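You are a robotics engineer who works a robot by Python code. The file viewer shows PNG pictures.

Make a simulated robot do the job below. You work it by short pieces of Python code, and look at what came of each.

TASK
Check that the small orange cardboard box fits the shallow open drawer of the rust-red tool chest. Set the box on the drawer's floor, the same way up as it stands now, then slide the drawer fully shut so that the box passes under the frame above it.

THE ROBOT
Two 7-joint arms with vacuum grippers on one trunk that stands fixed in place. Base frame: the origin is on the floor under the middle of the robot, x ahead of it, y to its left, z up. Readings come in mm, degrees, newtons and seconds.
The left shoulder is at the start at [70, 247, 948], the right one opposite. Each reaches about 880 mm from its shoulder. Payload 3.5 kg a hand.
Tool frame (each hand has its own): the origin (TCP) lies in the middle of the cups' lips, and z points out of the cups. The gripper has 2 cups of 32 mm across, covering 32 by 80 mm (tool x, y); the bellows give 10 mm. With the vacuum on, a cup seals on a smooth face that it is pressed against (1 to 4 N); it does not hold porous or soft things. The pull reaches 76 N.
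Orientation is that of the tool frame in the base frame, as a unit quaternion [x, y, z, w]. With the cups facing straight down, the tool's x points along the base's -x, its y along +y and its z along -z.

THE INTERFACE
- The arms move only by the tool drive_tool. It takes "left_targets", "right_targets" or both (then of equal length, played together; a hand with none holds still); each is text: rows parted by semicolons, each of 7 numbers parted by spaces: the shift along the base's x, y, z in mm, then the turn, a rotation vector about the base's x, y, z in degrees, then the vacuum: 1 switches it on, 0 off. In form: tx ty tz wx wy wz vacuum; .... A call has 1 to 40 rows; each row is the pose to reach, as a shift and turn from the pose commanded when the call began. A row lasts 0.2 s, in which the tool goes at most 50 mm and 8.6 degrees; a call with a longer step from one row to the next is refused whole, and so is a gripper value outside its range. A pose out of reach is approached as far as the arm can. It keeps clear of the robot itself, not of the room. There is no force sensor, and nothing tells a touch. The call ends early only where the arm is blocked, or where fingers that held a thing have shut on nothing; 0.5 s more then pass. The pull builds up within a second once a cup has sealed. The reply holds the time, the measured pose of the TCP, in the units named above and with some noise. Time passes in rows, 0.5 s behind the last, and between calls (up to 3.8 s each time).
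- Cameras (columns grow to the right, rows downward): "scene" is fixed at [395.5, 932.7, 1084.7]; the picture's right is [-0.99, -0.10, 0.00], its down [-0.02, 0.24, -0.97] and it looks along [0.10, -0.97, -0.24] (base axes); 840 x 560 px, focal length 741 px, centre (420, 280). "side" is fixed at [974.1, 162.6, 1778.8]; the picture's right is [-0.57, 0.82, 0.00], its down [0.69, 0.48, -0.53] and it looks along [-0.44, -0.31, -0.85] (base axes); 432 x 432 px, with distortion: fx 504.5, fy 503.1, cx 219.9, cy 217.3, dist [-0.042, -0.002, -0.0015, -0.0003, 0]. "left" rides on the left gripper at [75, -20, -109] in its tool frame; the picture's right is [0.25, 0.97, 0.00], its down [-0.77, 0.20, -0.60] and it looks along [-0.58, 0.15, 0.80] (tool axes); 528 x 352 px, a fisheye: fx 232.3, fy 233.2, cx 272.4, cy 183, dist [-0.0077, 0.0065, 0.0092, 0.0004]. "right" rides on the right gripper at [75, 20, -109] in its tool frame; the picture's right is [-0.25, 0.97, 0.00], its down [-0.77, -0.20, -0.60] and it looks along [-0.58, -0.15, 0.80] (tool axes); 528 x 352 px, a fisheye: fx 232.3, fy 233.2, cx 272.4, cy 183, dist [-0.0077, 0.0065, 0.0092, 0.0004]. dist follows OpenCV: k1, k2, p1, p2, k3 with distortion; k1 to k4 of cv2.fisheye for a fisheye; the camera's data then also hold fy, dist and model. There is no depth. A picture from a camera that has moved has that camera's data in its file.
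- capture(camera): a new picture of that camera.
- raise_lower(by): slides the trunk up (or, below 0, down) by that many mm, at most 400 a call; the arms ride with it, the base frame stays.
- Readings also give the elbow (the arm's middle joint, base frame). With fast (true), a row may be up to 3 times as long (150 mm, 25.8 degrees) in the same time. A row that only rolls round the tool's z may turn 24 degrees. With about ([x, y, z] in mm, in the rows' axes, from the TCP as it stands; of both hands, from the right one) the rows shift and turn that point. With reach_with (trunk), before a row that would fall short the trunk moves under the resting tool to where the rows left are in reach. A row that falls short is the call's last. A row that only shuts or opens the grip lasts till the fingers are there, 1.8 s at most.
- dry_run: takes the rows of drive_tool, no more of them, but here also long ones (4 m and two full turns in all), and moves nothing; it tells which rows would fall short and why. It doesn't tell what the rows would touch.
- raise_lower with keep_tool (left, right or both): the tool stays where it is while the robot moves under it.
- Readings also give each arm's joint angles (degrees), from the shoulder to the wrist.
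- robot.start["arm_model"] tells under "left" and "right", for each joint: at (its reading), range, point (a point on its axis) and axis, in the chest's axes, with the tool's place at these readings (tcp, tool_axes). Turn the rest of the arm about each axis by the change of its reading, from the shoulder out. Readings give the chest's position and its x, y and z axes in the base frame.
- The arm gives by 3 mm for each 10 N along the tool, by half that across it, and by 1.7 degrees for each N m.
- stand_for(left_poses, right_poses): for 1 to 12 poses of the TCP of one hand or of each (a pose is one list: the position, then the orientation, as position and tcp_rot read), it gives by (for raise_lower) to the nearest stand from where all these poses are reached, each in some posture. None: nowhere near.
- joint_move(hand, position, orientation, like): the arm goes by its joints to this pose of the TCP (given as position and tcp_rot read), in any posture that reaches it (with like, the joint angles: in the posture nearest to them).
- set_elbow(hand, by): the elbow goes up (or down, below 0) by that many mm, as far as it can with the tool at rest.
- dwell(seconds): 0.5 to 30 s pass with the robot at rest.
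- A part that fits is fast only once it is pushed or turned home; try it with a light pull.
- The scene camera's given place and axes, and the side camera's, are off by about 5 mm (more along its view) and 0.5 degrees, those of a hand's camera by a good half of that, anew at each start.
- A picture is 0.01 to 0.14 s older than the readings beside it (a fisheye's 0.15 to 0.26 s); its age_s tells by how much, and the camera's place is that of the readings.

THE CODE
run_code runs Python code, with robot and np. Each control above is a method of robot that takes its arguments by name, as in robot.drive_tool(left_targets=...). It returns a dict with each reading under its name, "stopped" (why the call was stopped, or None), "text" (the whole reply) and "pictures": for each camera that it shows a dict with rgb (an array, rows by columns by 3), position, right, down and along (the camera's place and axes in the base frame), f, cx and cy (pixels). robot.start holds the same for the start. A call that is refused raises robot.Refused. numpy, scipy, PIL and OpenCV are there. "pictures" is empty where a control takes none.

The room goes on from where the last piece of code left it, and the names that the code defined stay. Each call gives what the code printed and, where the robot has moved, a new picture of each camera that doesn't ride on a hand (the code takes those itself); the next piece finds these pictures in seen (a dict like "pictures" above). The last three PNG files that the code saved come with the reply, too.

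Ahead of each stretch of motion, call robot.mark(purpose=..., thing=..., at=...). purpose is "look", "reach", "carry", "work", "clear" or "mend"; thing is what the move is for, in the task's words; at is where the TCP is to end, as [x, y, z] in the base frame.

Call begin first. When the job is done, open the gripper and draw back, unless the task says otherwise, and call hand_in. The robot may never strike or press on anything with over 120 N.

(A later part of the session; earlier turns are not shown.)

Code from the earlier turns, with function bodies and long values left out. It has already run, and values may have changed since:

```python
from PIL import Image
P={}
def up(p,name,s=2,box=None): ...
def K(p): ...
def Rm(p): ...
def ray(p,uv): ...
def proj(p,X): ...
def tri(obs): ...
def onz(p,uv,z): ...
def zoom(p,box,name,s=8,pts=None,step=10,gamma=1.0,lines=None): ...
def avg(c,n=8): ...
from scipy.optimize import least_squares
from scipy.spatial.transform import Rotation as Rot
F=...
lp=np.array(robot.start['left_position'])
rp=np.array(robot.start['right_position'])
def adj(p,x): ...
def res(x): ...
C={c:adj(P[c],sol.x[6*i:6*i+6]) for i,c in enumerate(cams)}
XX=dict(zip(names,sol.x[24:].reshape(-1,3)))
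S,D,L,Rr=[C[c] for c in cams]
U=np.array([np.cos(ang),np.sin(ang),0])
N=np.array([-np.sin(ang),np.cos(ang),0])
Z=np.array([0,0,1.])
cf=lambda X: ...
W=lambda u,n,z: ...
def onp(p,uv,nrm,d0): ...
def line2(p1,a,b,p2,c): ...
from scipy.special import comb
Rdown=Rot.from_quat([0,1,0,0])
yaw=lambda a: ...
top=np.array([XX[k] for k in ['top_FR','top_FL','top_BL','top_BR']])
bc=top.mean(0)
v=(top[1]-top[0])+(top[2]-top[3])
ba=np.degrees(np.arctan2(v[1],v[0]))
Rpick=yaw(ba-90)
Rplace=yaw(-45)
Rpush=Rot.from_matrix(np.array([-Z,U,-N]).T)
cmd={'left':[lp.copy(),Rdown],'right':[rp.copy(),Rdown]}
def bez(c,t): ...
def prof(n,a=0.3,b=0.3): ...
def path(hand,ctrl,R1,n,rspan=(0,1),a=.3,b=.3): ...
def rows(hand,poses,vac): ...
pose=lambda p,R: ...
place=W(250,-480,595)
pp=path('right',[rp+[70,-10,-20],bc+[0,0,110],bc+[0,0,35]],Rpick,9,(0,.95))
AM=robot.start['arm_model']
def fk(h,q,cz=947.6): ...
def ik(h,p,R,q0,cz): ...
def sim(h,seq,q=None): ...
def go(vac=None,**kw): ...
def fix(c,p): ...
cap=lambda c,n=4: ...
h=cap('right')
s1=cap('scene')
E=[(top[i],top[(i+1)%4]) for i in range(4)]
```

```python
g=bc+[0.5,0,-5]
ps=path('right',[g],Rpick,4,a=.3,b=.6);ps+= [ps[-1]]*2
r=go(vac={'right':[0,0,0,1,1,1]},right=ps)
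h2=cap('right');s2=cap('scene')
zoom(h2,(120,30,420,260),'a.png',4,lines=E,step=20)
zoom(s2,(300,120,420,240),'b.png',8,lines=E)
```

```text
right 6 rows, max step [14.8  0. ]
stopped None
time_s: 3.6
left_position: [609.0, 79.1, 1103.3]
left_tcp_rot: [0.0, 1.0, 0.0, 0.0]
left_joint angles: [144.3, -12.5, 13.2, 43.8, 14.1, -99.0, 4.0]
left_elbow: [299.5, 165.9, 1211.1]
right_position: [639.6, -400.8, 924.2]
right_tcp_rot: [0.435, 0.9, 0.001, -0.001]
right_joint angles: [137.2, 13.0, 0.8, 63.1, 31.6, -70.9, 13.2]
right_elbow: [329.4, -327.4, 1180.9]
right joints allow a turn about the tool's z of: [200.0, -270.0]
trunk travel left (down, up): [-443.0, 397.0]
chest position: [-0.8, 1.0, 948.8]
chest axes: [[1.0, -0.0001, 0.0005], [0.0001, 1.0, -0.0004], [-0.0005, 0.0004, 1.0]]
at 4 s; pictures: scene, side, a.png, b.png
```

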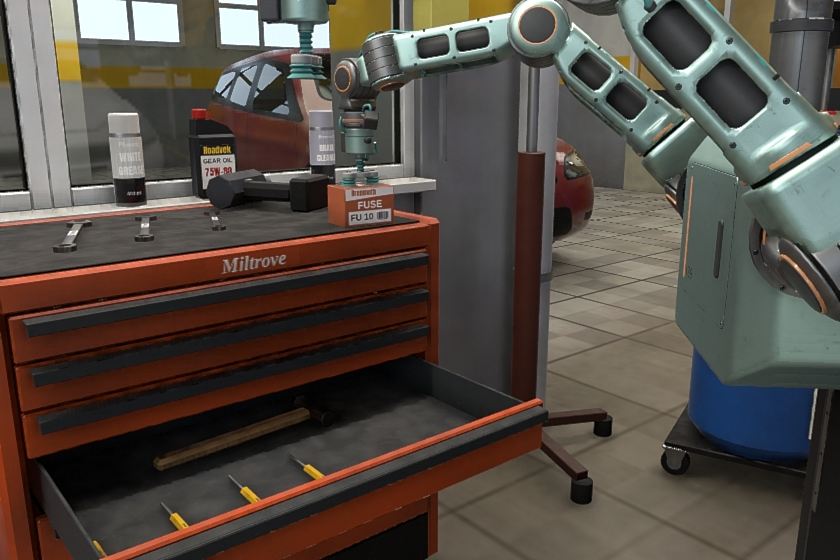

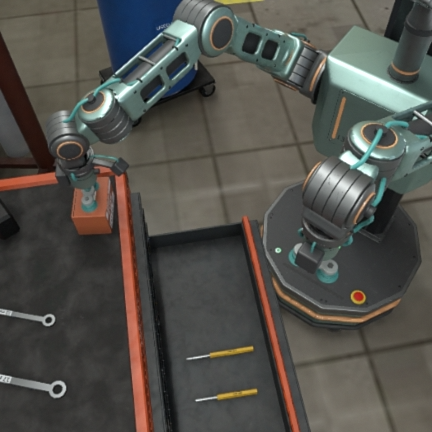

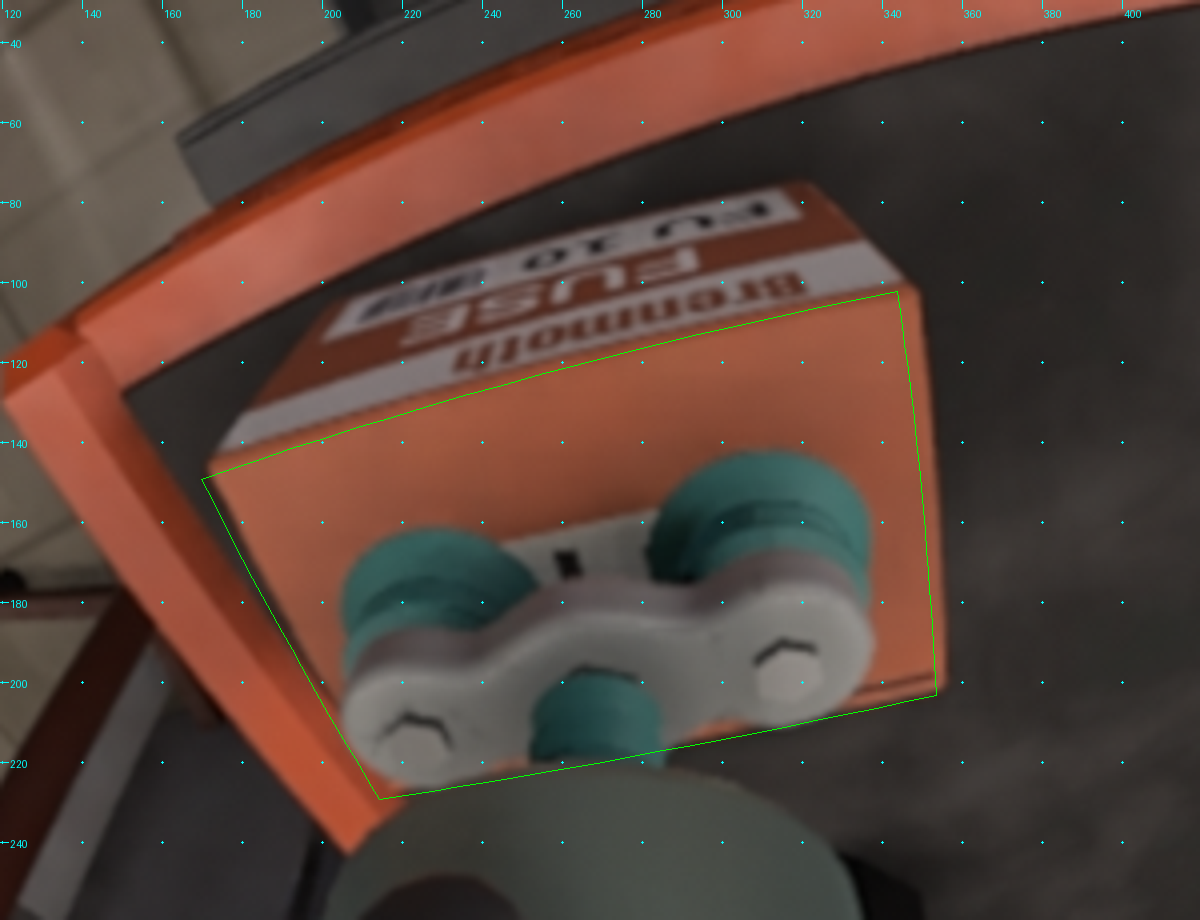

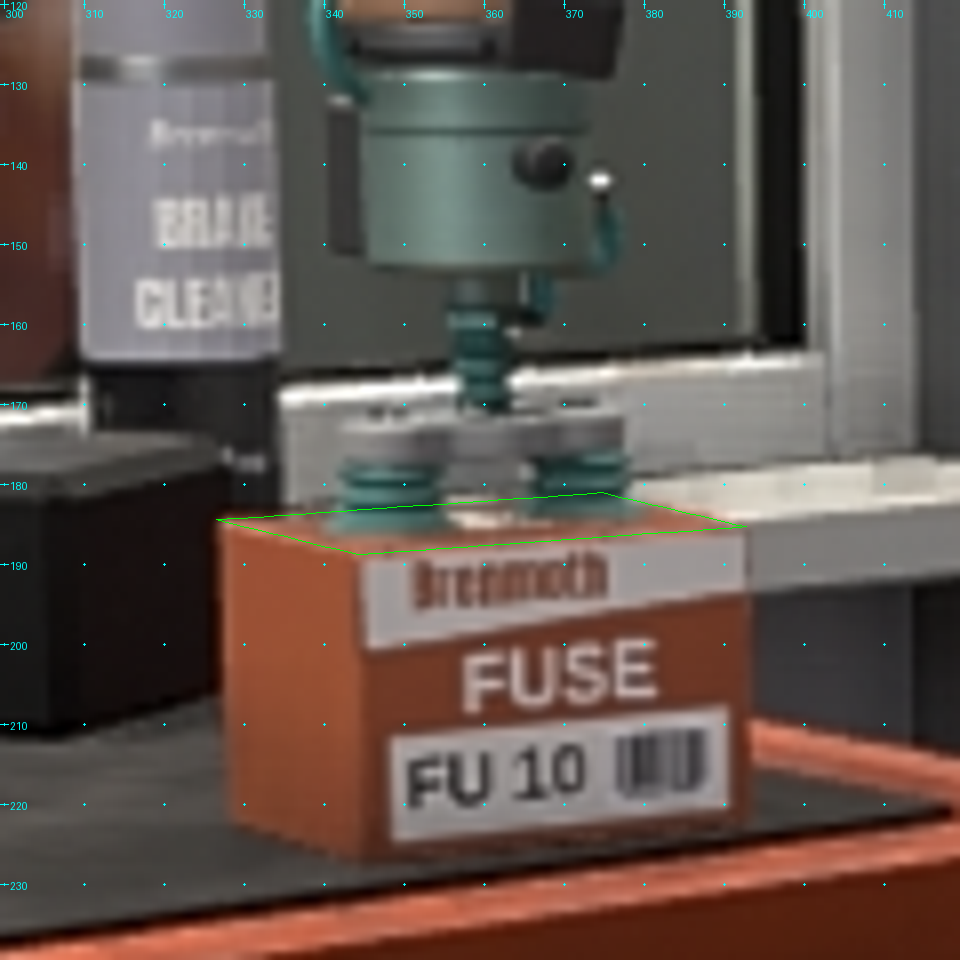

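```python
robot.mark(purpose='carry',thing='small orange cardboard box',at=[float(x) for x in place.round(1)])
ps=path('right',[g+[0,0,30],g+[0,0,48]+N*10],Rpick,3,a=.5,b=.3)
r=go(vac={'right':1},right=ps)
h3=cap('right');s3=cap('scene')
zoom(h3,(120,30,420,260),'a.png',4,step=20)
zoom(s3,(300,120,420,240),'b.png',8,lines=E)
```

```text
right 3 rows, max step [22.7  0. ]
stopped None
time_s: 4.6
left_position: [609.4, 79.0, 1103.2]
left_tcp_rot: [0.0, 1.0, 0.0, 0.0]
left_joint angles: [144.3, -12.5, 13.1, 43.7, 14.1, -99.0, 4.0]
left_elbow: [299.5, 165.9, 1211.1]
right_position: [630.8, -392.2, 969.6]
right_tcp_rot: [0.435, 0.901, 0.001, -0.002]
right_joint angles: [140.2, 10.5, -1.6, 60.9, 31.9, -76.9, 12.5]
right_elbow: [321.0, -311.2, 1194.5]
right joints allow a turn about the tool's z of: [210.0, -280.0]
trunk travel left (down, up): [-443.0, 397.0]
chest position: [-0.4, 0.9, 948.7]
chest axes: [[1.0, 0.0001, 0.0], [-0.0001, 1.0, -0.0002], [0.0, 0.0002, 1.0]]
at 5 s; pictures: scene, side, a.png, b.png
```

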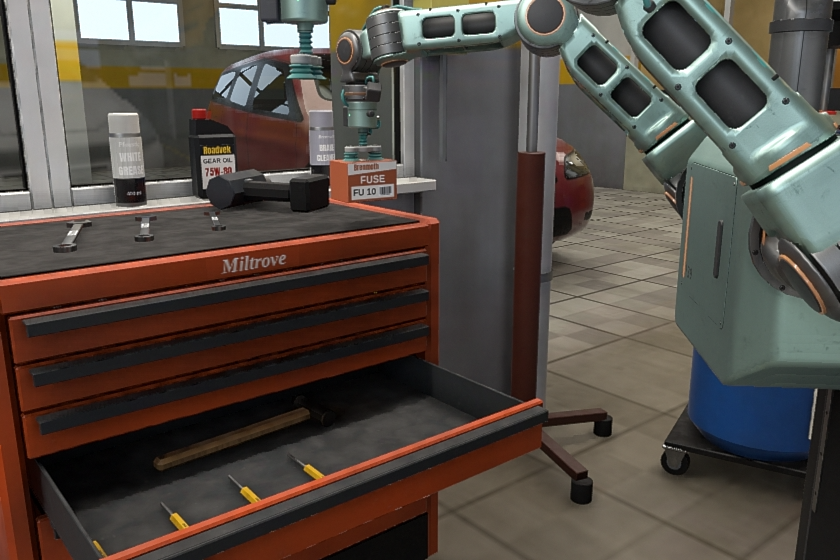

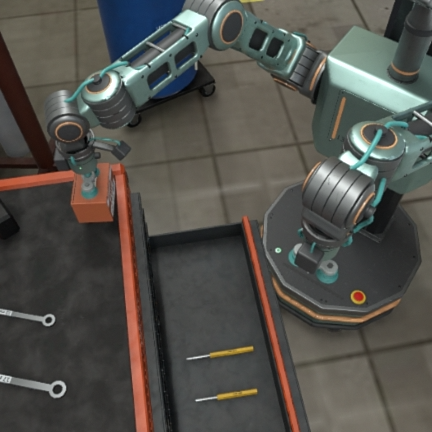

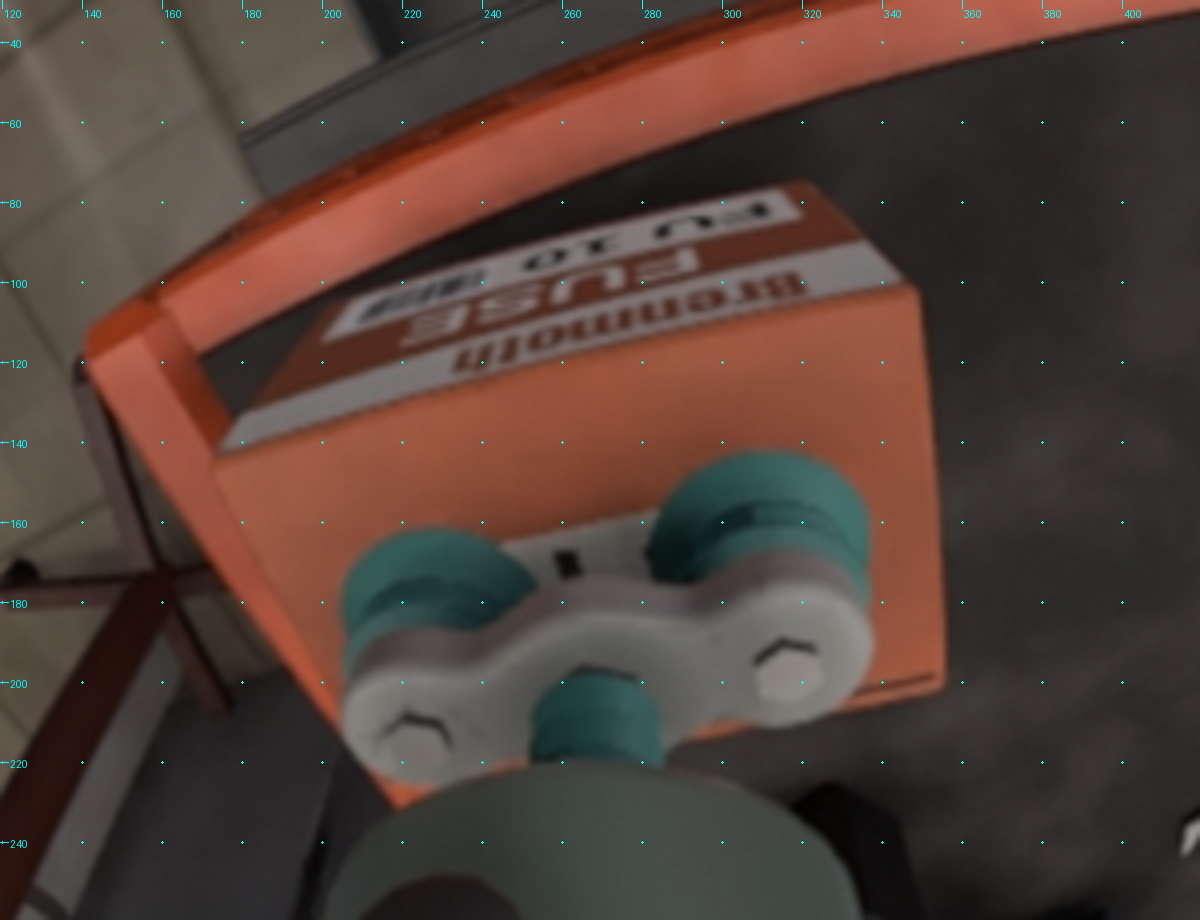

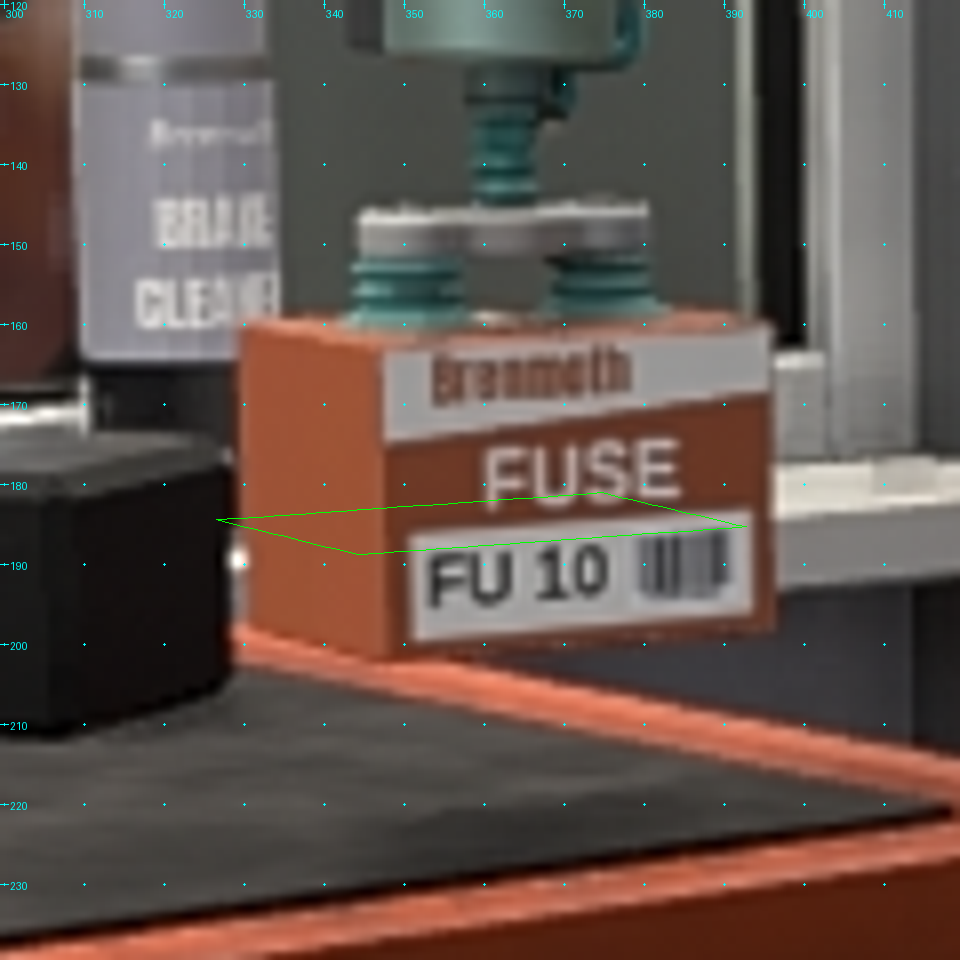

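```python
over=place.copy();over[2]=925
ps=path('right',[W(215,-590,985),W(248,-485,975),over],Rplace,9)
r=go(vac={'right':1},right=ps)
if r['stopped'] is None and np.linalg.norm(np.array(r['right_position'])-over)<8:
    r=robot.raise_lower(by=-300);print(r['stopped'],r['text'])
    for k in cmd: cmd[k][0]=cmd[k][0]-[0,0,300]
h4=cap('right');s4=cap('scene');l4=cap('left');d4=cap('side')
zoom(h4,(0,0,528,352),'a.png',2,step=50,gamma=.7)
zoom(l4,(0,0,528,352),'b.png',2,step=50,gamma=.7)
zoom(s4,(330,330,480,470),'c.png',7,gamma=.7)
```

```text
right 9 rows, max step [39.6  0.9]
stopped None
time_s: 6.7
left_position: [609.5, 78.6, 1103.2]
left_tcp_rot: [0.0, 1.0, 0.0, 0.0]
left_joint angles: [144.3, -12.5, 13.1, 43.8, 14.1, -99.0, 4.0]
left_elbow: [299.5, 165.9, 1211.1]
right_position: [516.9, -163.7, 926.8]
right_tcp_rot: [0.384, 0.923, 0.0, 0.0]
right_joint angles: [153.6, 9.0, 30.8, 100.0, 37.3, -54.7, 38.5]
right_elbow: [250.2, -287.6, 1251.1]
right joints allow a turn about the tool's z of: [150.0, -240.0]
trunk travel left (down, up): [-443.0, 397.0]
chest position: [-0.3, 0.6, 948.8]
chest axes: [[1.0, 0.0, -0.0001], [0.0, 1.0, 0.0002], [0.0001, -0.0002, 1.0]]
None time_s: 10.9
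left_position: [609.8, 77.6, 803.9]
left_tcp_rot: [0.0, 1.0, 0.0, 0.0]
left_joint angles: [144.3, -12.6, 13.1, 43.8, 14.8, -99.0, 3.3]
left_elbow: [297.3, 159.6, 914.7]
right_position: [516.5, -162.5, 626.1]
right_tcp_rot: [0.384, 0.923, 0.0, 0.0]
right_joint angles: [153.2, 9.5, 31.6, 99.8, 38.8, -54.5, 37.7]
right_elbow: [253.6, -290.6, 952.9]
trunk travel left (down, up): [-143.0, 697.0]
chest position: [-0.3, -0.9, 648.0]
chest axes: [[1.0, 0.0, -0.0002], [0.0, 1.0, 0.0], [0.0002, 0.0, 1.0]]
at 11 s; pictures: scene, side, a.png, b.png, c.png
```

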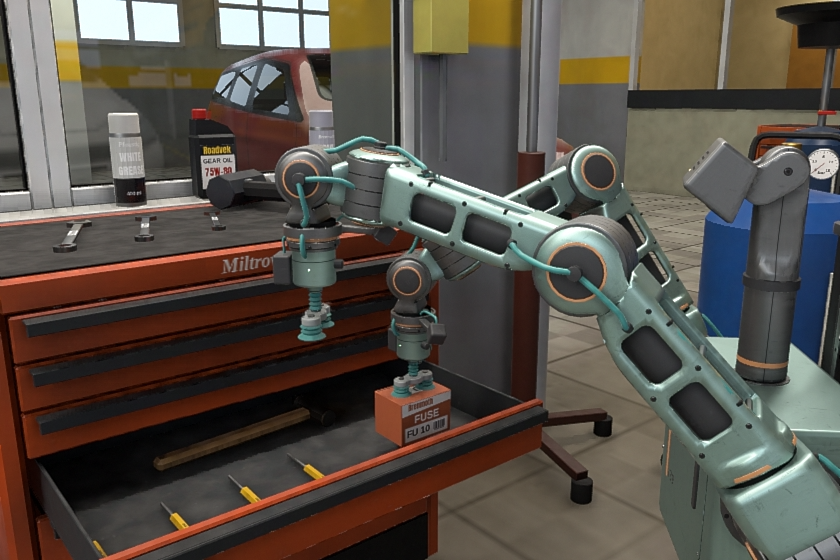

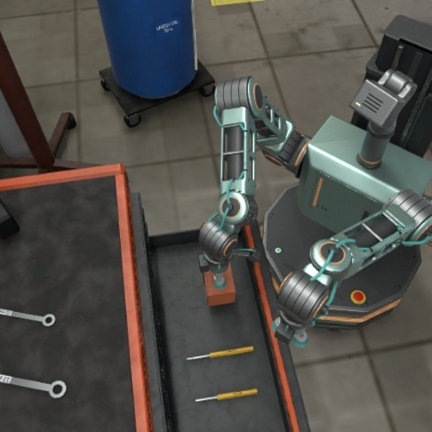

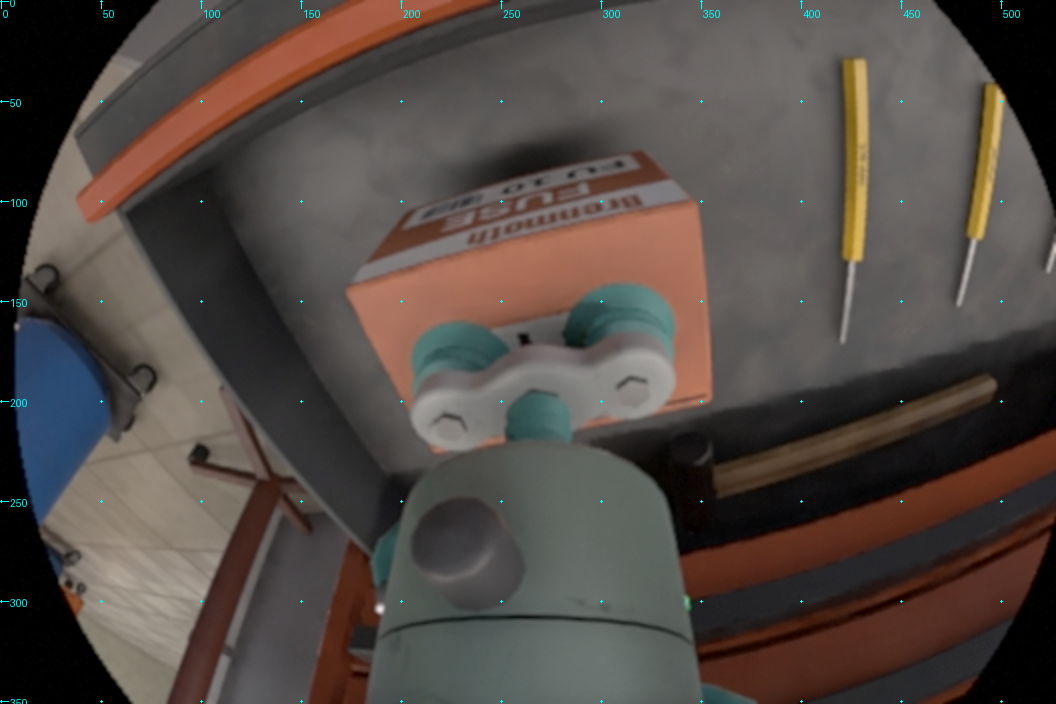

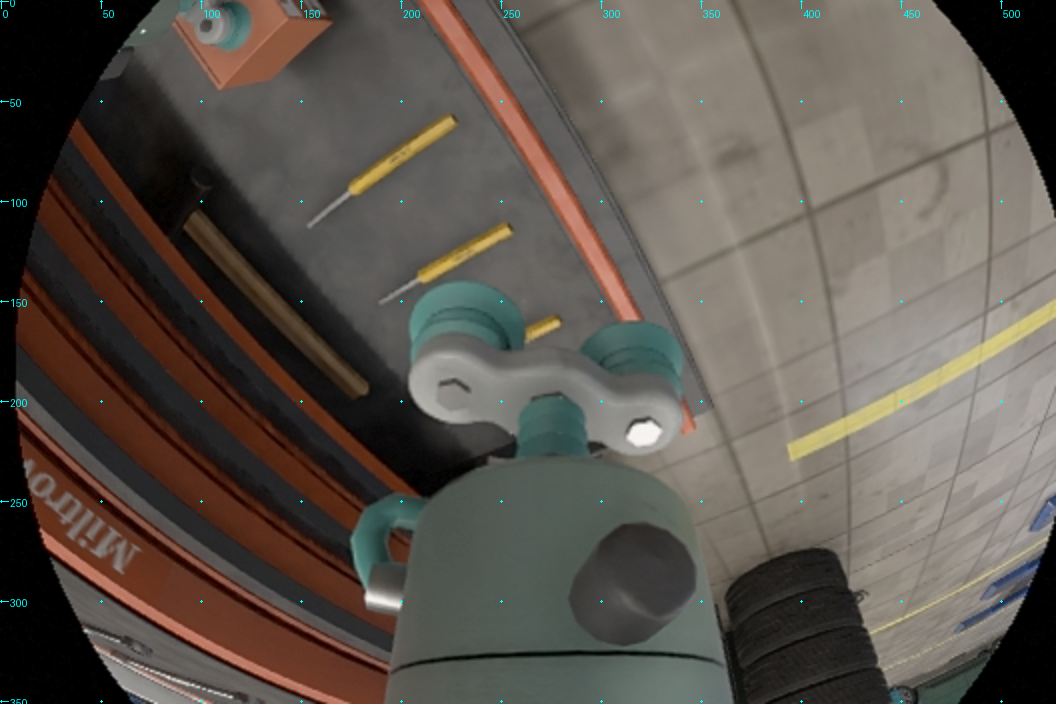

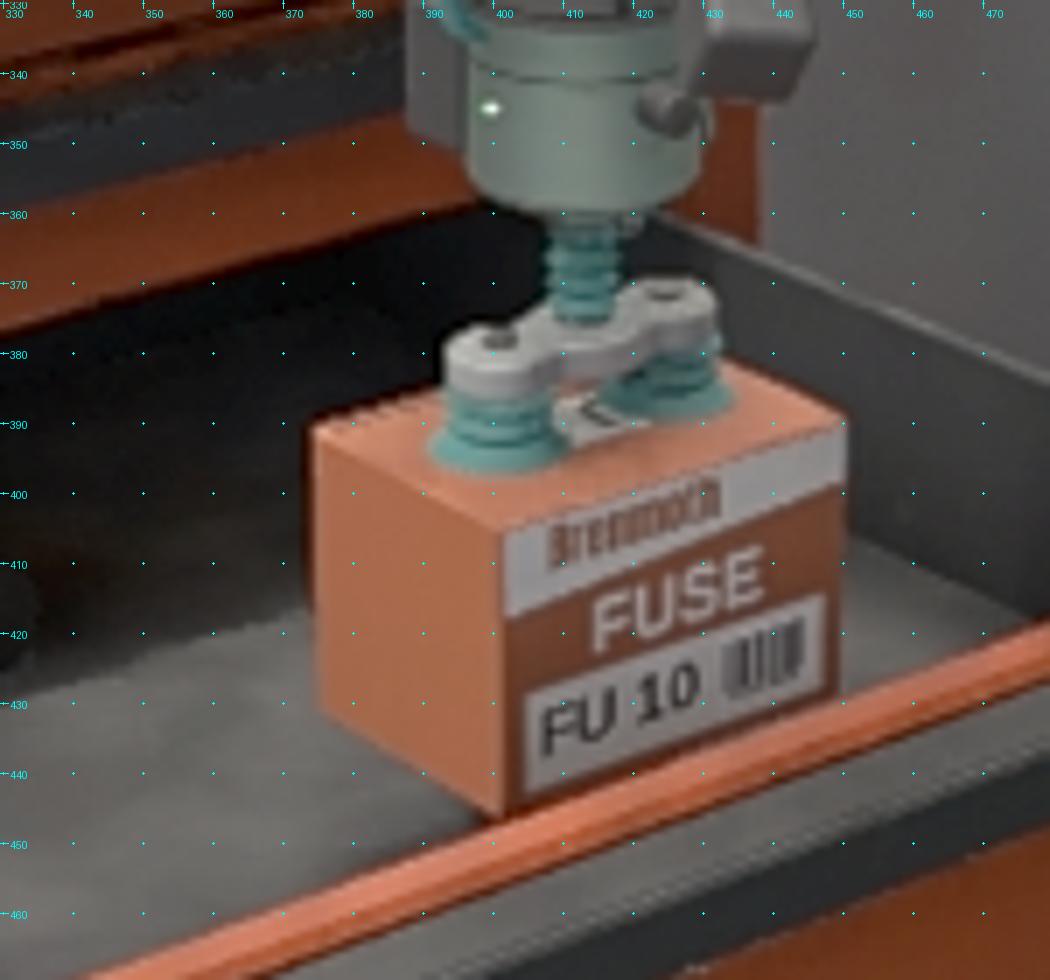

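```python
for n,a,b in [('p1m',(425.3,129.5),(175,94.5)),('p1e',(426.3,28.5),(227,58.5)),('p1t',(420.7,171),(153.3,113)),('p2m',(487,118.5),(209.5,138.5))]:
    X,e=tri([(h4,a),(l4,b)]+[(C[c],uv) for c,uv in F[n].items() if c in('scene','side')]);print(n,cf(X).round(1),e)
print('punch width',np.linalg.norm(onz(h4,(421,28.5),531)-onz(h4,(432.5,28.5),531)))
for nm,a,b in [('topFL',(401,404.5),(348.5,100.5)),('botFL',(401,447),(320.5,74.5)),('topFR',(450.7,389),(172,145.5)),('topBL',(374,390.5),(355,201))]:
    X,e=tri([(s4,a),(h4,b)]);print(nm,cf(X).round(1),e)
print('floor edge',cf(line2(S,(432,395.5),(477,417.5),h4,(190,233))).round(1),cf(line2(S,(432,395.5),(477,417.5),h4,(150,175))).round(1))
print('frame edge',[cf(line2(S,(60,451),(405,355),h4,q)).round(1) for q in [(350,274.5),(450,245),(520,217.5)]])
zoom(h4,(330,170,528,352),'a.png',6,gamma=.55)
zoom(S,(0,340,440,480),'b.png',3,gamma=.55,step=20,lines=[(W(66,-666,604),W(768,-666,604))])
```

```text
p1m [ 417.9 -530.8  531.4] [array([ 0.1, -0.7]), array([-0.5,  0.6]), array([0.5, 0.1]), array([-0.,  0.])]
p1e [ 419.6 -419.5  531.3] [array([-0.1, -1.6]), array([-0.9,  0.1]), array([-0.1,  0.2])]
p1t [ 417.4 -590.1  529.7] [array([-0.9, -0.8]), array([-0.3, -0.1]), array([-0.8, -0.8]), array([0.3, 0.2])]
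p2m [ 522.5 -530.3  531.6] [array([-0.4, -0.8]), array([-0.3,  0.8]), array([0.4, 0. ]), array([ 0. , -0.1])]
punch width 14.093689824489104
topFL [ 300.  -444.6  631.6] [array([-0.7, -0.4]), array([-2. , -1.7])]
botFL [ 299.5 -445.6  560.5] [array([-0.8, -0.2]), array([-1.3, -0.9])]
topFR [ 201.  -444.8  629.7] [array([-1.3,  0.4]), array([-3.8, -0.4])]
topBL [ 299.7 -513.3  631.5] [array([-0.1, -0.1]), array([-0.2, -0.3])]
floor edge [  99.6 -608.3  538.6] [  96.2 -506.4  535.7]
frame edge [array([ 296.9, -628.8,  622.9]), array([ 429. , -642.6,  615.6]), array([ 656.5, -720. ,  578.2])]
at 11 s; pictures: a.png, b.png
```

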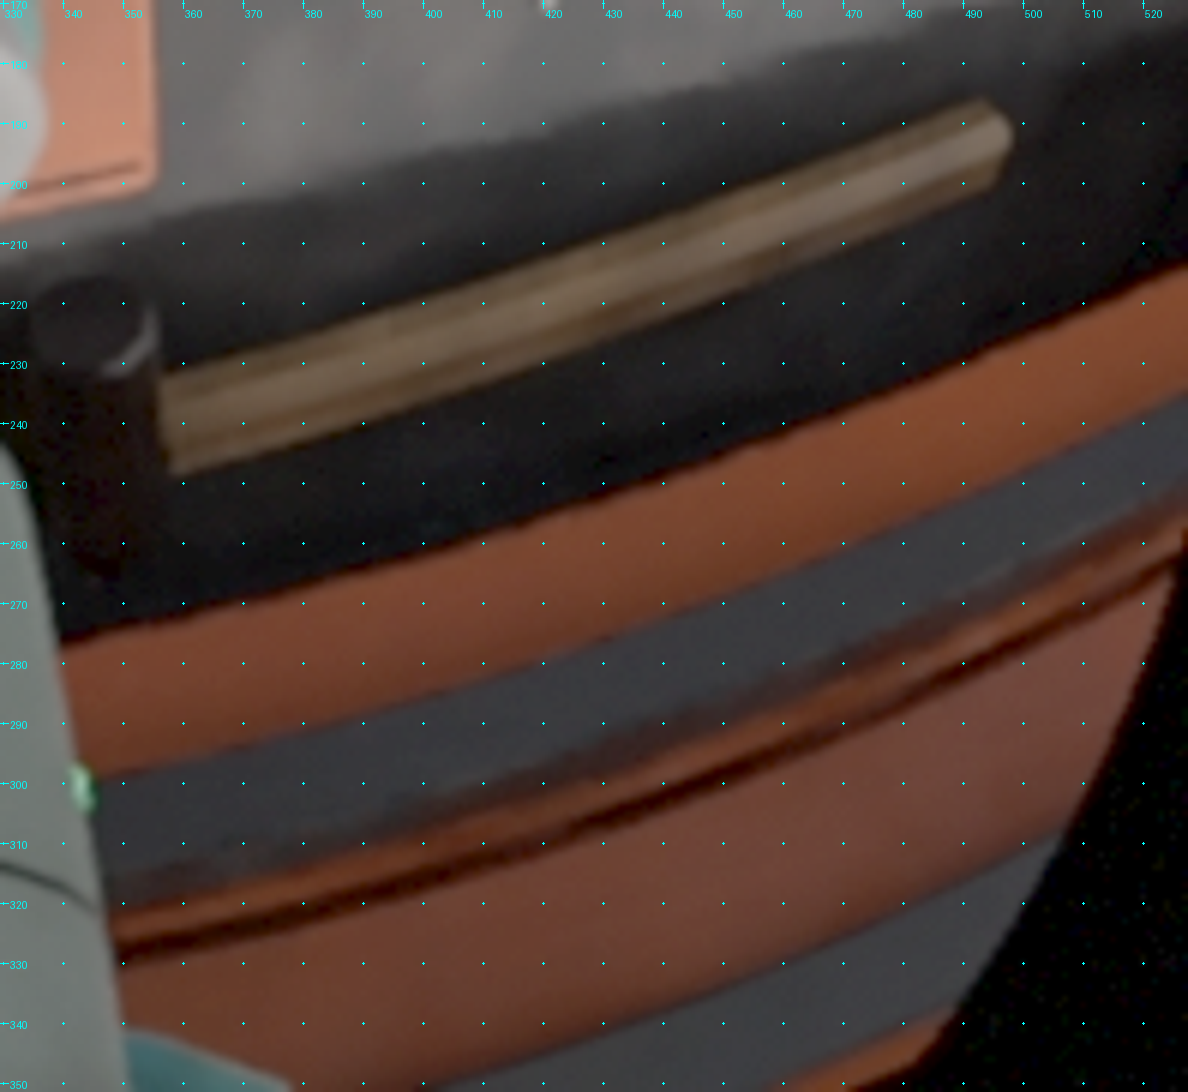

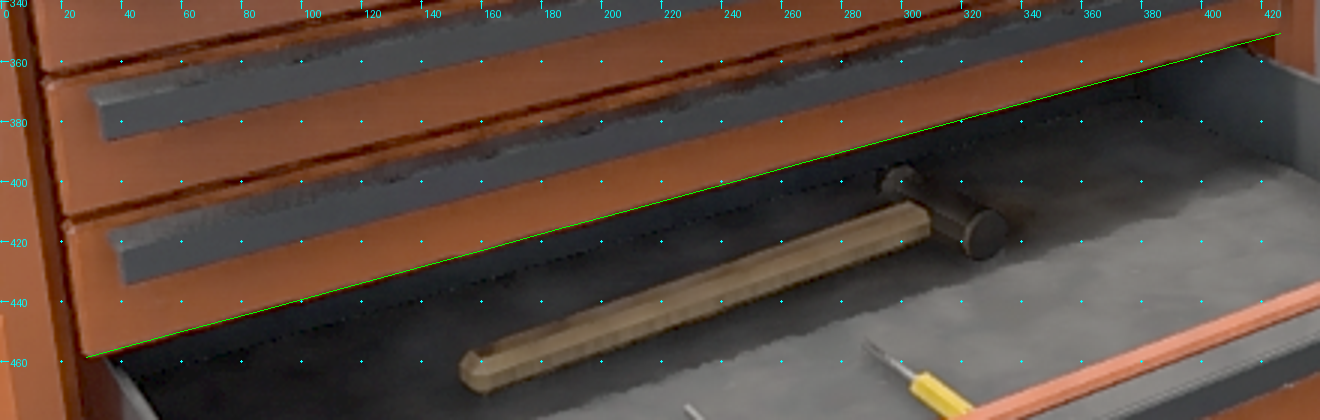

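```python
dn=place.copy();dn[2]=587.5
ps=path('right',[dn],Rplace,5,a=.3,b=.7)
r=go(vac={'right':1},right=ps)
h5=cap('right');s5=cap('scene');l5=cap('left')
zoom(h5,(120,30,420,260),'a.png',4,step=20,gamma=.7)
zoom(l5,(60,0,220,100),'b.png',6,gamma=.7)
zoom(s5,(330,330,480,470),'c.png',7,gamma=.7)
```

```text
right 5 rows, max step [11.5  0. ]
stopped None
time_s: 12.3
left_position: [609.5, 77.7, 803.8]
left_tcp_rot: [0.0, 1.0, 0.0, 0.0]
left_joint angles: [144.3, -12.5, 13.1, 44.0, 14.8, -98.9, 3.3]
left_elbow: [297.3, 159.6, 914.7]
right_position: [518.5, -164.0, 592.0]
right_tcp_rot: [0.384, 0.923, 0.001, -0.001]
right_joint angles: [150.0, 10.4, 31.9, 102.5, 37.5, -49.2, 39.6]
right_elbow: [269.9, -293.5, 939.3]
right joints allow a turn about the tool's z of: [150.0, -240.0]
trunk travel left (down, up): [-143.0, 697.0]
chest position: [-0.5, -0.8, 648.0]
chest axes: [[1.0, 0.0, 0.0003], [0.0, 1.0, -0.0002], [-0.0003, 0.0002, 1.0]]
at 12 s; pictures: scene, side, a.png, b.png, c.png
```

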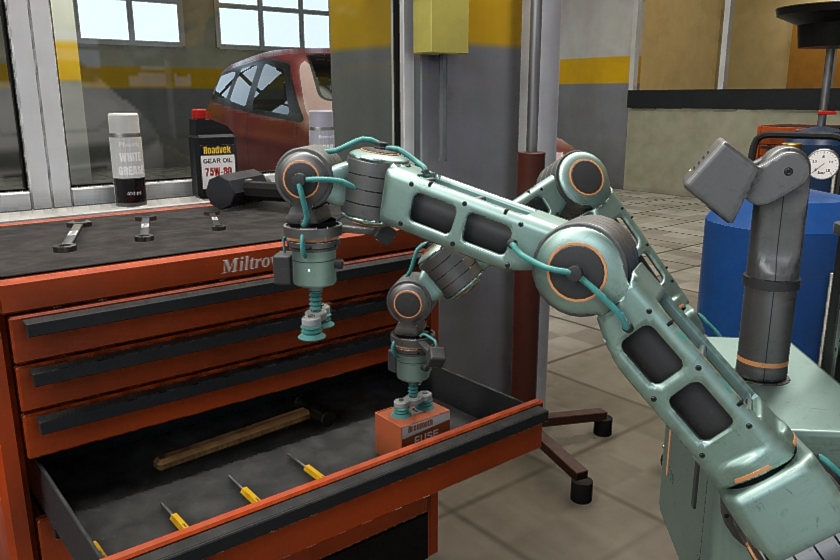

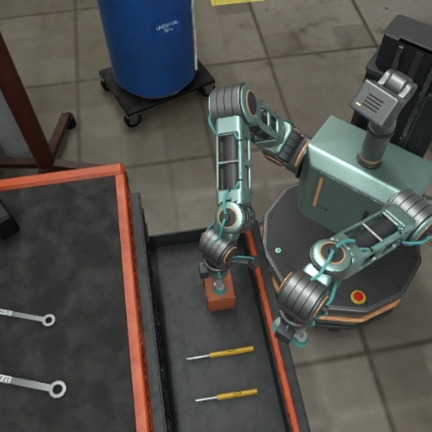

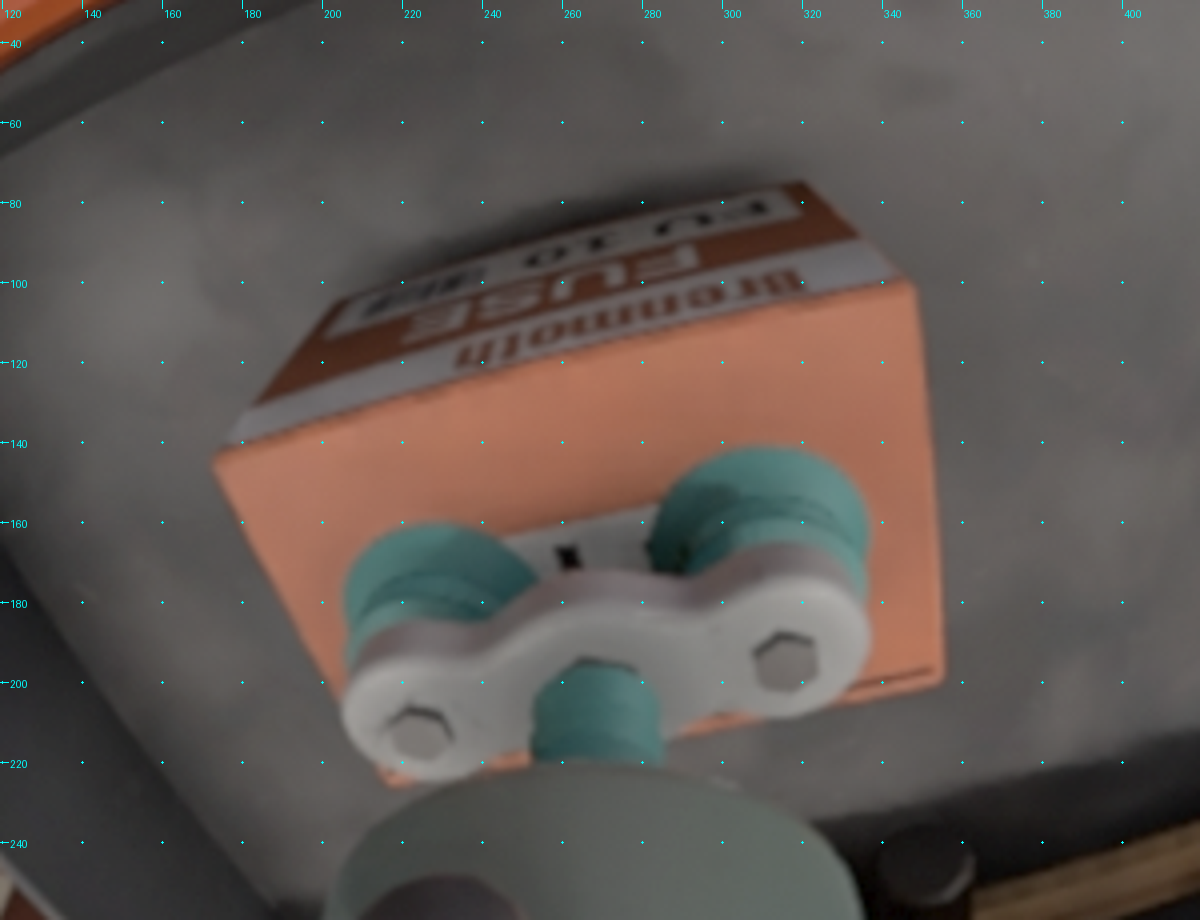

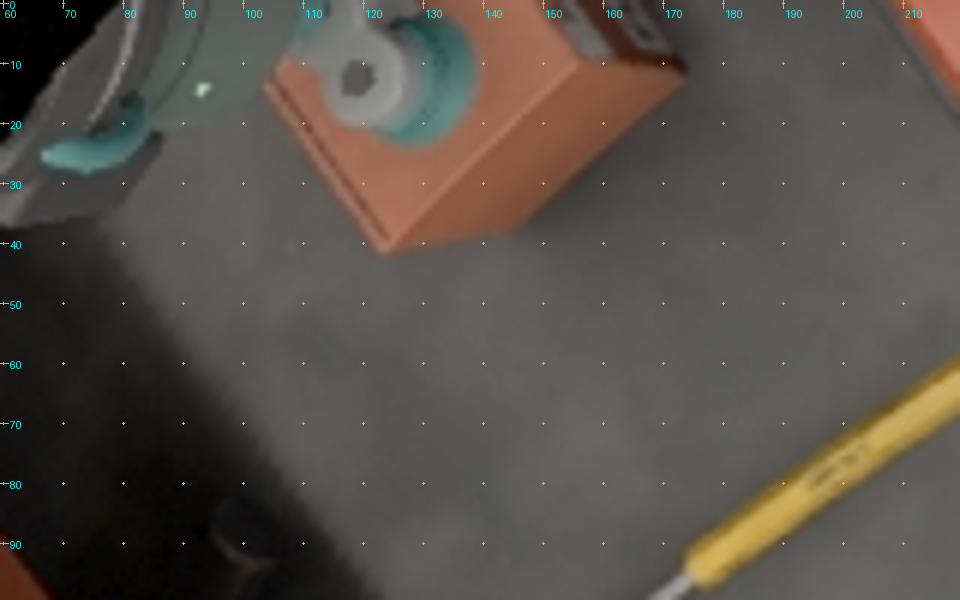

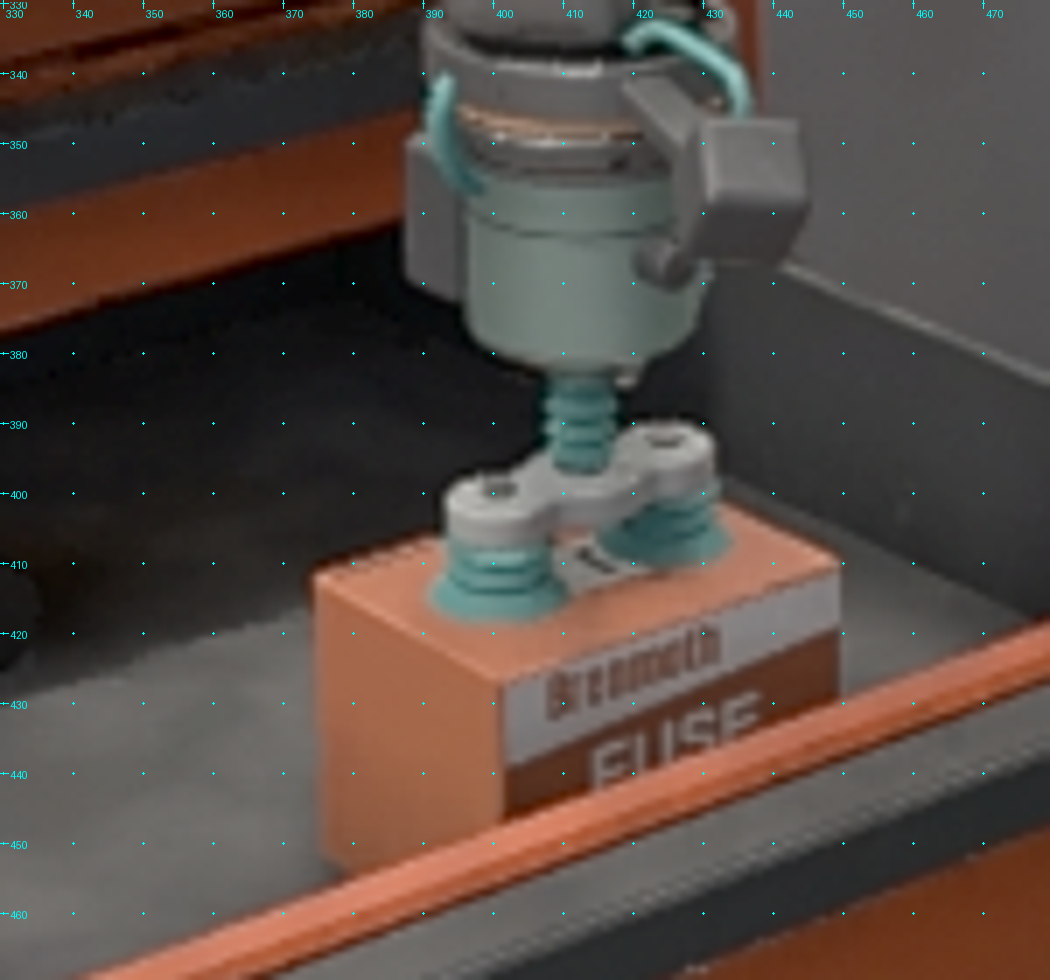

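```python
for nm,o in [('topFL',[(s5,(400.7,426.7)),(h5,(348,100.3)),(l5,(156,9.8))]),('botFL',[(h5,(320.7,74.3)),(l5,(174,11.3))]),('topBL',[(s5,(374.2,411.6)),(h5,(355.3,200)),(l5,(123.5,42))]),('botBL',[(s5,(375.3,451.8)),(l5,(145,38))])]:
    X,e=tri(o);print(nm,cf(X).round(1),e)
print(h4['position']-h5['position'])
ims=[Image.fromarray(x['rgb']).crop((270,130,370,230)).resize((400,400),Image.BICUBIC) for x in (h,h2,h3,h4,h5)]
im=Image.new('RGB',(2000,400));[im.paste(x,(400*i,0)) for i,x in enumerate(ims)];im.save('a.png')
print(cf(cmd['left'][0]))
pre=W(417,-310,548)
psl=path('left',[W(460,-285,740),W(417,-265,560),pre],Rpush,17,(0,.9),a=.2,b=.25)
for p,R in psl: print(cf(p).round(),cf(R.apply([0,0,1])).round(2))
sim('left',[(p,R,648) for p,R in psl]+[(W(417,n,548),Rpush,648) for n in (-400,-500,-600,-685)],r['left_joint angles'])
print(robot.dry_run(left_targets=rows('left',psl+[(W(417,n,548),Rpush) for n in (-400,-500,-600,-690)],0))['text'])
```

```text
topFL [ 300.4 -445.2  594.3] [array([-0.8,  0. ]), array([-0.7, -2.5]), array([-0.8, -0.3])]
botFL [ 299.7 -446.   525.7] [array([-0.3, -0.7]), array([-0.3,  0.3])]
topBL [ 300.4 -513.2  595.1] [array([-0.3,  0.2]), array([ 0.9, -1.3]), array([-0.9, -0.4])]
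botBL [ 300.  -513.1  525.3] [array([-0.6,  0. ]), array([-0. , -0.6])]
[-0.21338299  0.59844928 35.20097196]
[ 485.21667325 -375.75654352  803.2       ]
[ 484. -372.  800.] [ 0.01 -0.03 -1.  ]
[ 481. -362.  792.] [ 0.04 -0.1  -0.99]
[ 477. -349.  779.] [ 0.08 -0.21 -0.98]
[ 471. -336.  763.] [ 0.11 -0.32 -0.94]
[ 466. -325.  746.] [ 0.13 -0.43 -0.89]
[ 461. -316.  728.] [ 0.15 -0.54 -0.83]
[ 456. -308.  710.] [ 0.16 -0.64 -0.75]
[ 451. -301.  691.] [ 0.16 -0.73 -0.66]
[ 445. -295.  671.] [ 0.16 -0.81 -0.57]
[ 440. -291.  651.] [ 0.14 -0.88 -0.46]
[ 435. -288.  631.] [ 0.12 -0.93 -0.35]
[ 430. -287.  611.] [ 0.08 -0.97 -0.24]
[ 426. -288.  590.] [ 0.05 -0.99 -0.12]
[ 421. -291.  571.] [ 0.   -1.   -0.01]
[ 418. -298.  556.] [-0. -1.  0.]
[ 417. -306.  549.] [-0. -1.  0.]
[ 417. -310.  548.] [-0. -1.  0.]
[ 484. -372.  800.] 648 [147. -12.  15.  49.  16. -95.   3.] 0.0 elbow [321. -84. 923.] w [ 431. -309.  982.]
[ 481. -362.  792.] 648 [152.  -8.  19.  60.  16. -84.   2.] 0.0 elbow [316. -52. 946.] w [ 423. -284.  981.]
[ 477. -349.  779.] 648 [158.  -3.  23.  74.  15. -71.   2.] 0.0 elbow [315. -11. 967.] w [ 415. -248.  974.]
[ 471. -336.  763.] 648 [162.   2.  25.  86.  13. -58.   2.] 0.0 elbow [317.  28. 980.] w [ 409. -212.  960.]
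[ 466. -325.  746.] 648 [166.   6.  25.  97.  11. -45.   1.] 0.0 elbow [320.  60. 987.] w [ 404. -179.  941.]
[ 461. -316.  728.] 648 [168.   9.  25. 107.   9. -32.  -1.] 0.0 elbow [326.  87. 990.] w [ 402. -149.  918.]
[ 456. -308.  710.] 648 [169.  14.  26. 115.   9. -19.  -5.] 0.0 elbow [341. 109. 987.] w [ 401. -124.  892.]
[ 451. -301.  691.] 648 [169.  17.  25. 123.   6.  -6.  -9.] 0.0 elbow [356. 122. 982.] w [ 403. -102.  863.]
[ 445. -295.  671.] 648 [167.  20.  23. 129.   2.   7. -16.] 0.0 elbow [378. 130. 972.] w [409. -83. 830.]
[ 440. -291.  651.] 648 [162.  25.  22. 134.  -2.  19. -26.] 0.0 elbow [411. 133. 954.] w [420. -68. 792.]
[ 435. -288.  631.] 648 [155.  30.  22. 138. -10.  30. -41.] 0.0 elbow [457. 134. 920.] w [435. -55. 746.]
[ 430. -287.  611.] 648 [144.  38.  24. 140. -22.  36. -64.] 0.0 elbow [510. 136. 864.] w [452. -43. 687.]
[ 426. -288.  590.] 648 [129.  44.  27. 140. -37.  36. -89.] 0.0 elbow [552. 132. 793.] w [460. -35. 620.]
[ 421. -291.  571.] 648 [ 115.   45.   31.  137.  -51.   31. -107.] 0.0 elbow [572. 119. 735.] w [459. -35. 561.]
[ 418. -298.  556.] 648 [ 111.   43.   32.  136.  -54.   31. -110.] 0.0 elbow [575. 105. 719.] w [456. -42. 543.]
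[ 417. -306.  549.] 648 [ 109.   42.   33.  134.  -55.   31. -111.] 0.0 elbow [575.  93. 713.] w [455. -50. 535.]
[ 417. -310.  548.] 648 [ 109.   41.   33.  133.  -55.   31. -110.] 0.0 elbow [575.  89. 712.] w [455. -54. 534.]
[ 417. -400.  548.] 648 [107.  29.  40. 119. -47.  36. -95.] 0.0 elbow [557.  14. 722.] w [ 462. -147.  544.]
[ 417. -500.  548.] 648 [104.  18.  47. 100. -35.  34. -81.] 0.0 elbow [527. -54. 714.] w [ 460. -246.  555.]
[ 417. -600.  548.] 648 [ 99.   6.  52.  76. -25.  26. -71.] 0.0 elbow [ 484. -119.  687.] w [ 449. -340.  559.]
[ 417. -685.  548.] 648 [ 92.  -8.  56.  46. -19.  13. -65.] 0.0 elbow [ 418. -177.  642.] w [ 433. -419.  556.]
left 21 rows, max step [100.    7.7]
every row is in reach
at 12 s; pictures: scene, side, a.png
```

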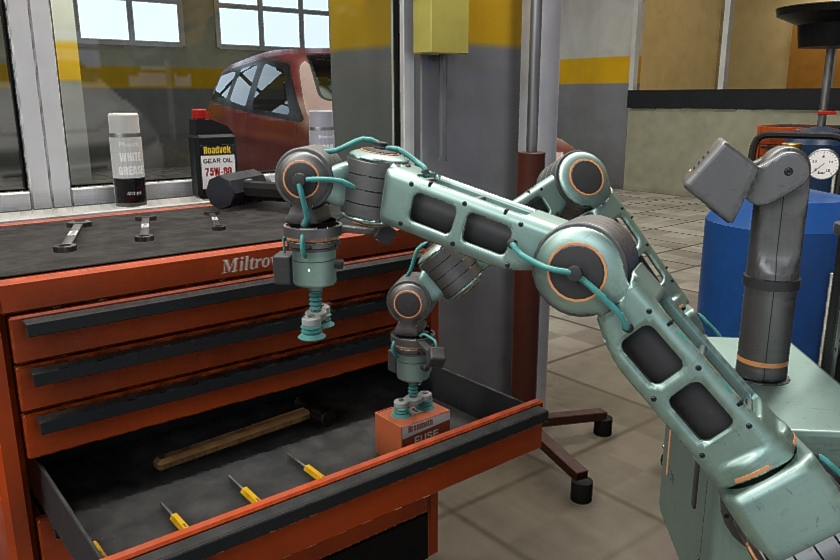

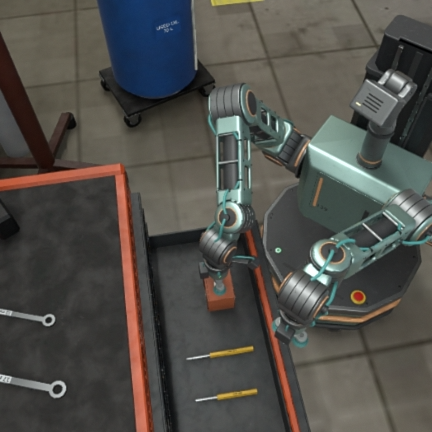

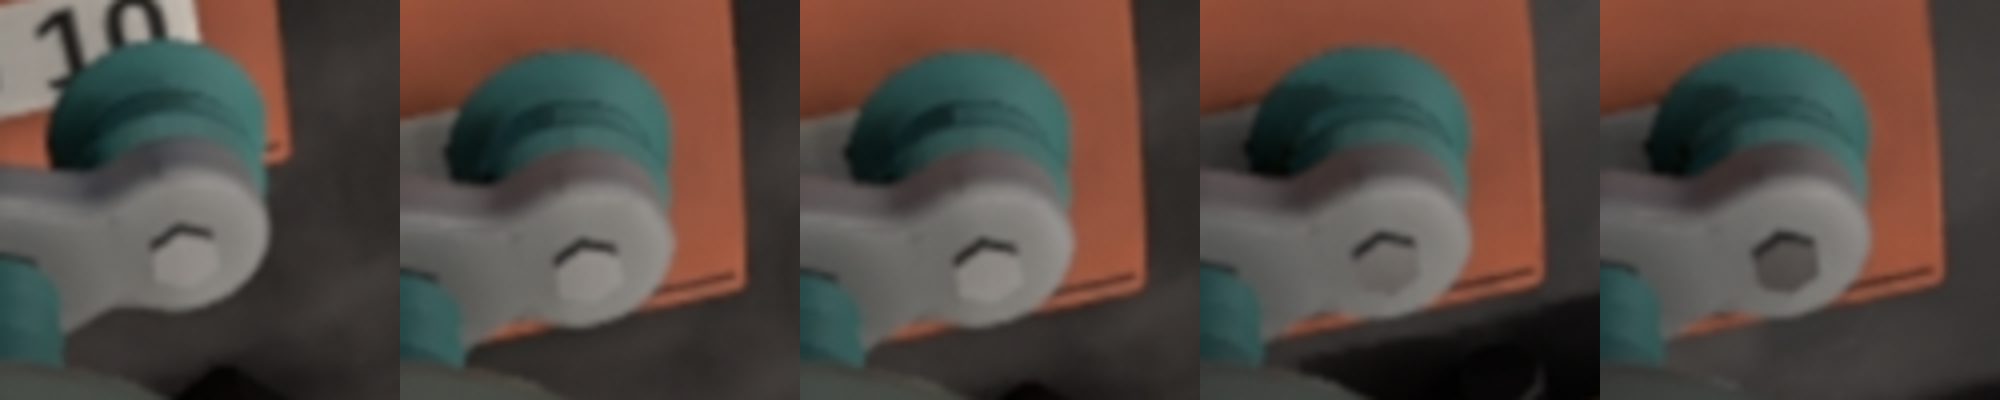

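```python
def simq(h,seq,q):
    q=np.array(q);Q=[q]
    for p,R in seq:
        q,e=ik(h,p,R,q,648);Q.append(q)
    return np.array(Q)
for u,ctrl,rs in [(440,[(480,-300,735),(455,-278,560)],(0,1)),(440,[(480,-300,735),(455,-278,560)],(.1,1)),(460,[(485,-300,735),(470,-280,560)],(0,1)),(480,[(485,-300,735),(485,-280,560)],(0,1))]:
    ps=path('left',[W(*c) for c in ctrl]+[W(u,-320,548)],Rpush,17,rs,a=.2,b=.25)
    ext=[(W(u,n,548),Rpush) for n in (-400,-500,-600,-690)]
    Q=simq('left',ps+ext,r['left_joint angles'])
    print(u,rs,'max',Q.max(0).round(),'step',np.abs(np.diff(Q[:18],axis=0)).max(0).round(),'pre',Q[17].round(),'end',Q[-1].round())
    print(robot.dry_run(left_targets=rows('left',ps+ext,0))['text'])
    # least distance of cups and camera to the handle's front
    pts=np.array([[16,40,0],[-16,40,0],[16,-40,0],[-16,-40,0],[100,-40,-90],[100,10,-90],[-50,0,-60]])
    m=1e9
    for p,R in ps:
        for X in p+R.apply(pts):
            c=cf(X);m=min(m,np.hypot(max(c[1]+341,0),max(c[2]-602,578-c[2],0)))
    print('clearance',m)
```

```text
440 (0, 1) max [166.  40.  51. 135.  16.  34.   3.] step [11.  6.  4. 12. 13. 13. 19.] pre [ 113.   39.   28.  129.  -56.   29. -104.] end [ 91. -10.  51.  38. -21.   9. -59.]
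left 21 rows, max step [100.    6.9]
every row is in reach
clearance 25.23885892824788
440 (0.1, 1) max [166.  40.  51. 135.  17.  35.   3.] step [12.  6.  4. 13. 14. 14. 21.] pre [ 113.   39.   28.  129.  -56.   29. -104.] end [ 91. -10.  51.  38. -21.   9. -59.]
left 21 rows, max step [100.    7.7]
every row is in reach
clearance 25.23885892824788
460 (0, 1) max [166.  40.  50. 133.  16.  31.   3.] step [11.  5.  3. 12. 12. 13. 18.] pre [ 115.   39.   26.  126.  -55.   26. -100.] end [ 90. -11.  50.  33. -22.   5. -57.]
left 21 rows, max step [100.    6.9]
every row is in reach
clearance 25.23885892824788
480 (0, 1) max [166.  41.  50. 131.  16.  29.   3.] step [10.  5.  3. 12. 11. 13. 17.] pre [116.  40.  24. 124. -54.  24. -97.] end [ 87. -12.  50.  25. -22.  -0. -57.]
left 21 rows, max step [100.    6.9]
every row is in reach
clearance 25.23885892824788
at 12 s; pictures: scene, side
```

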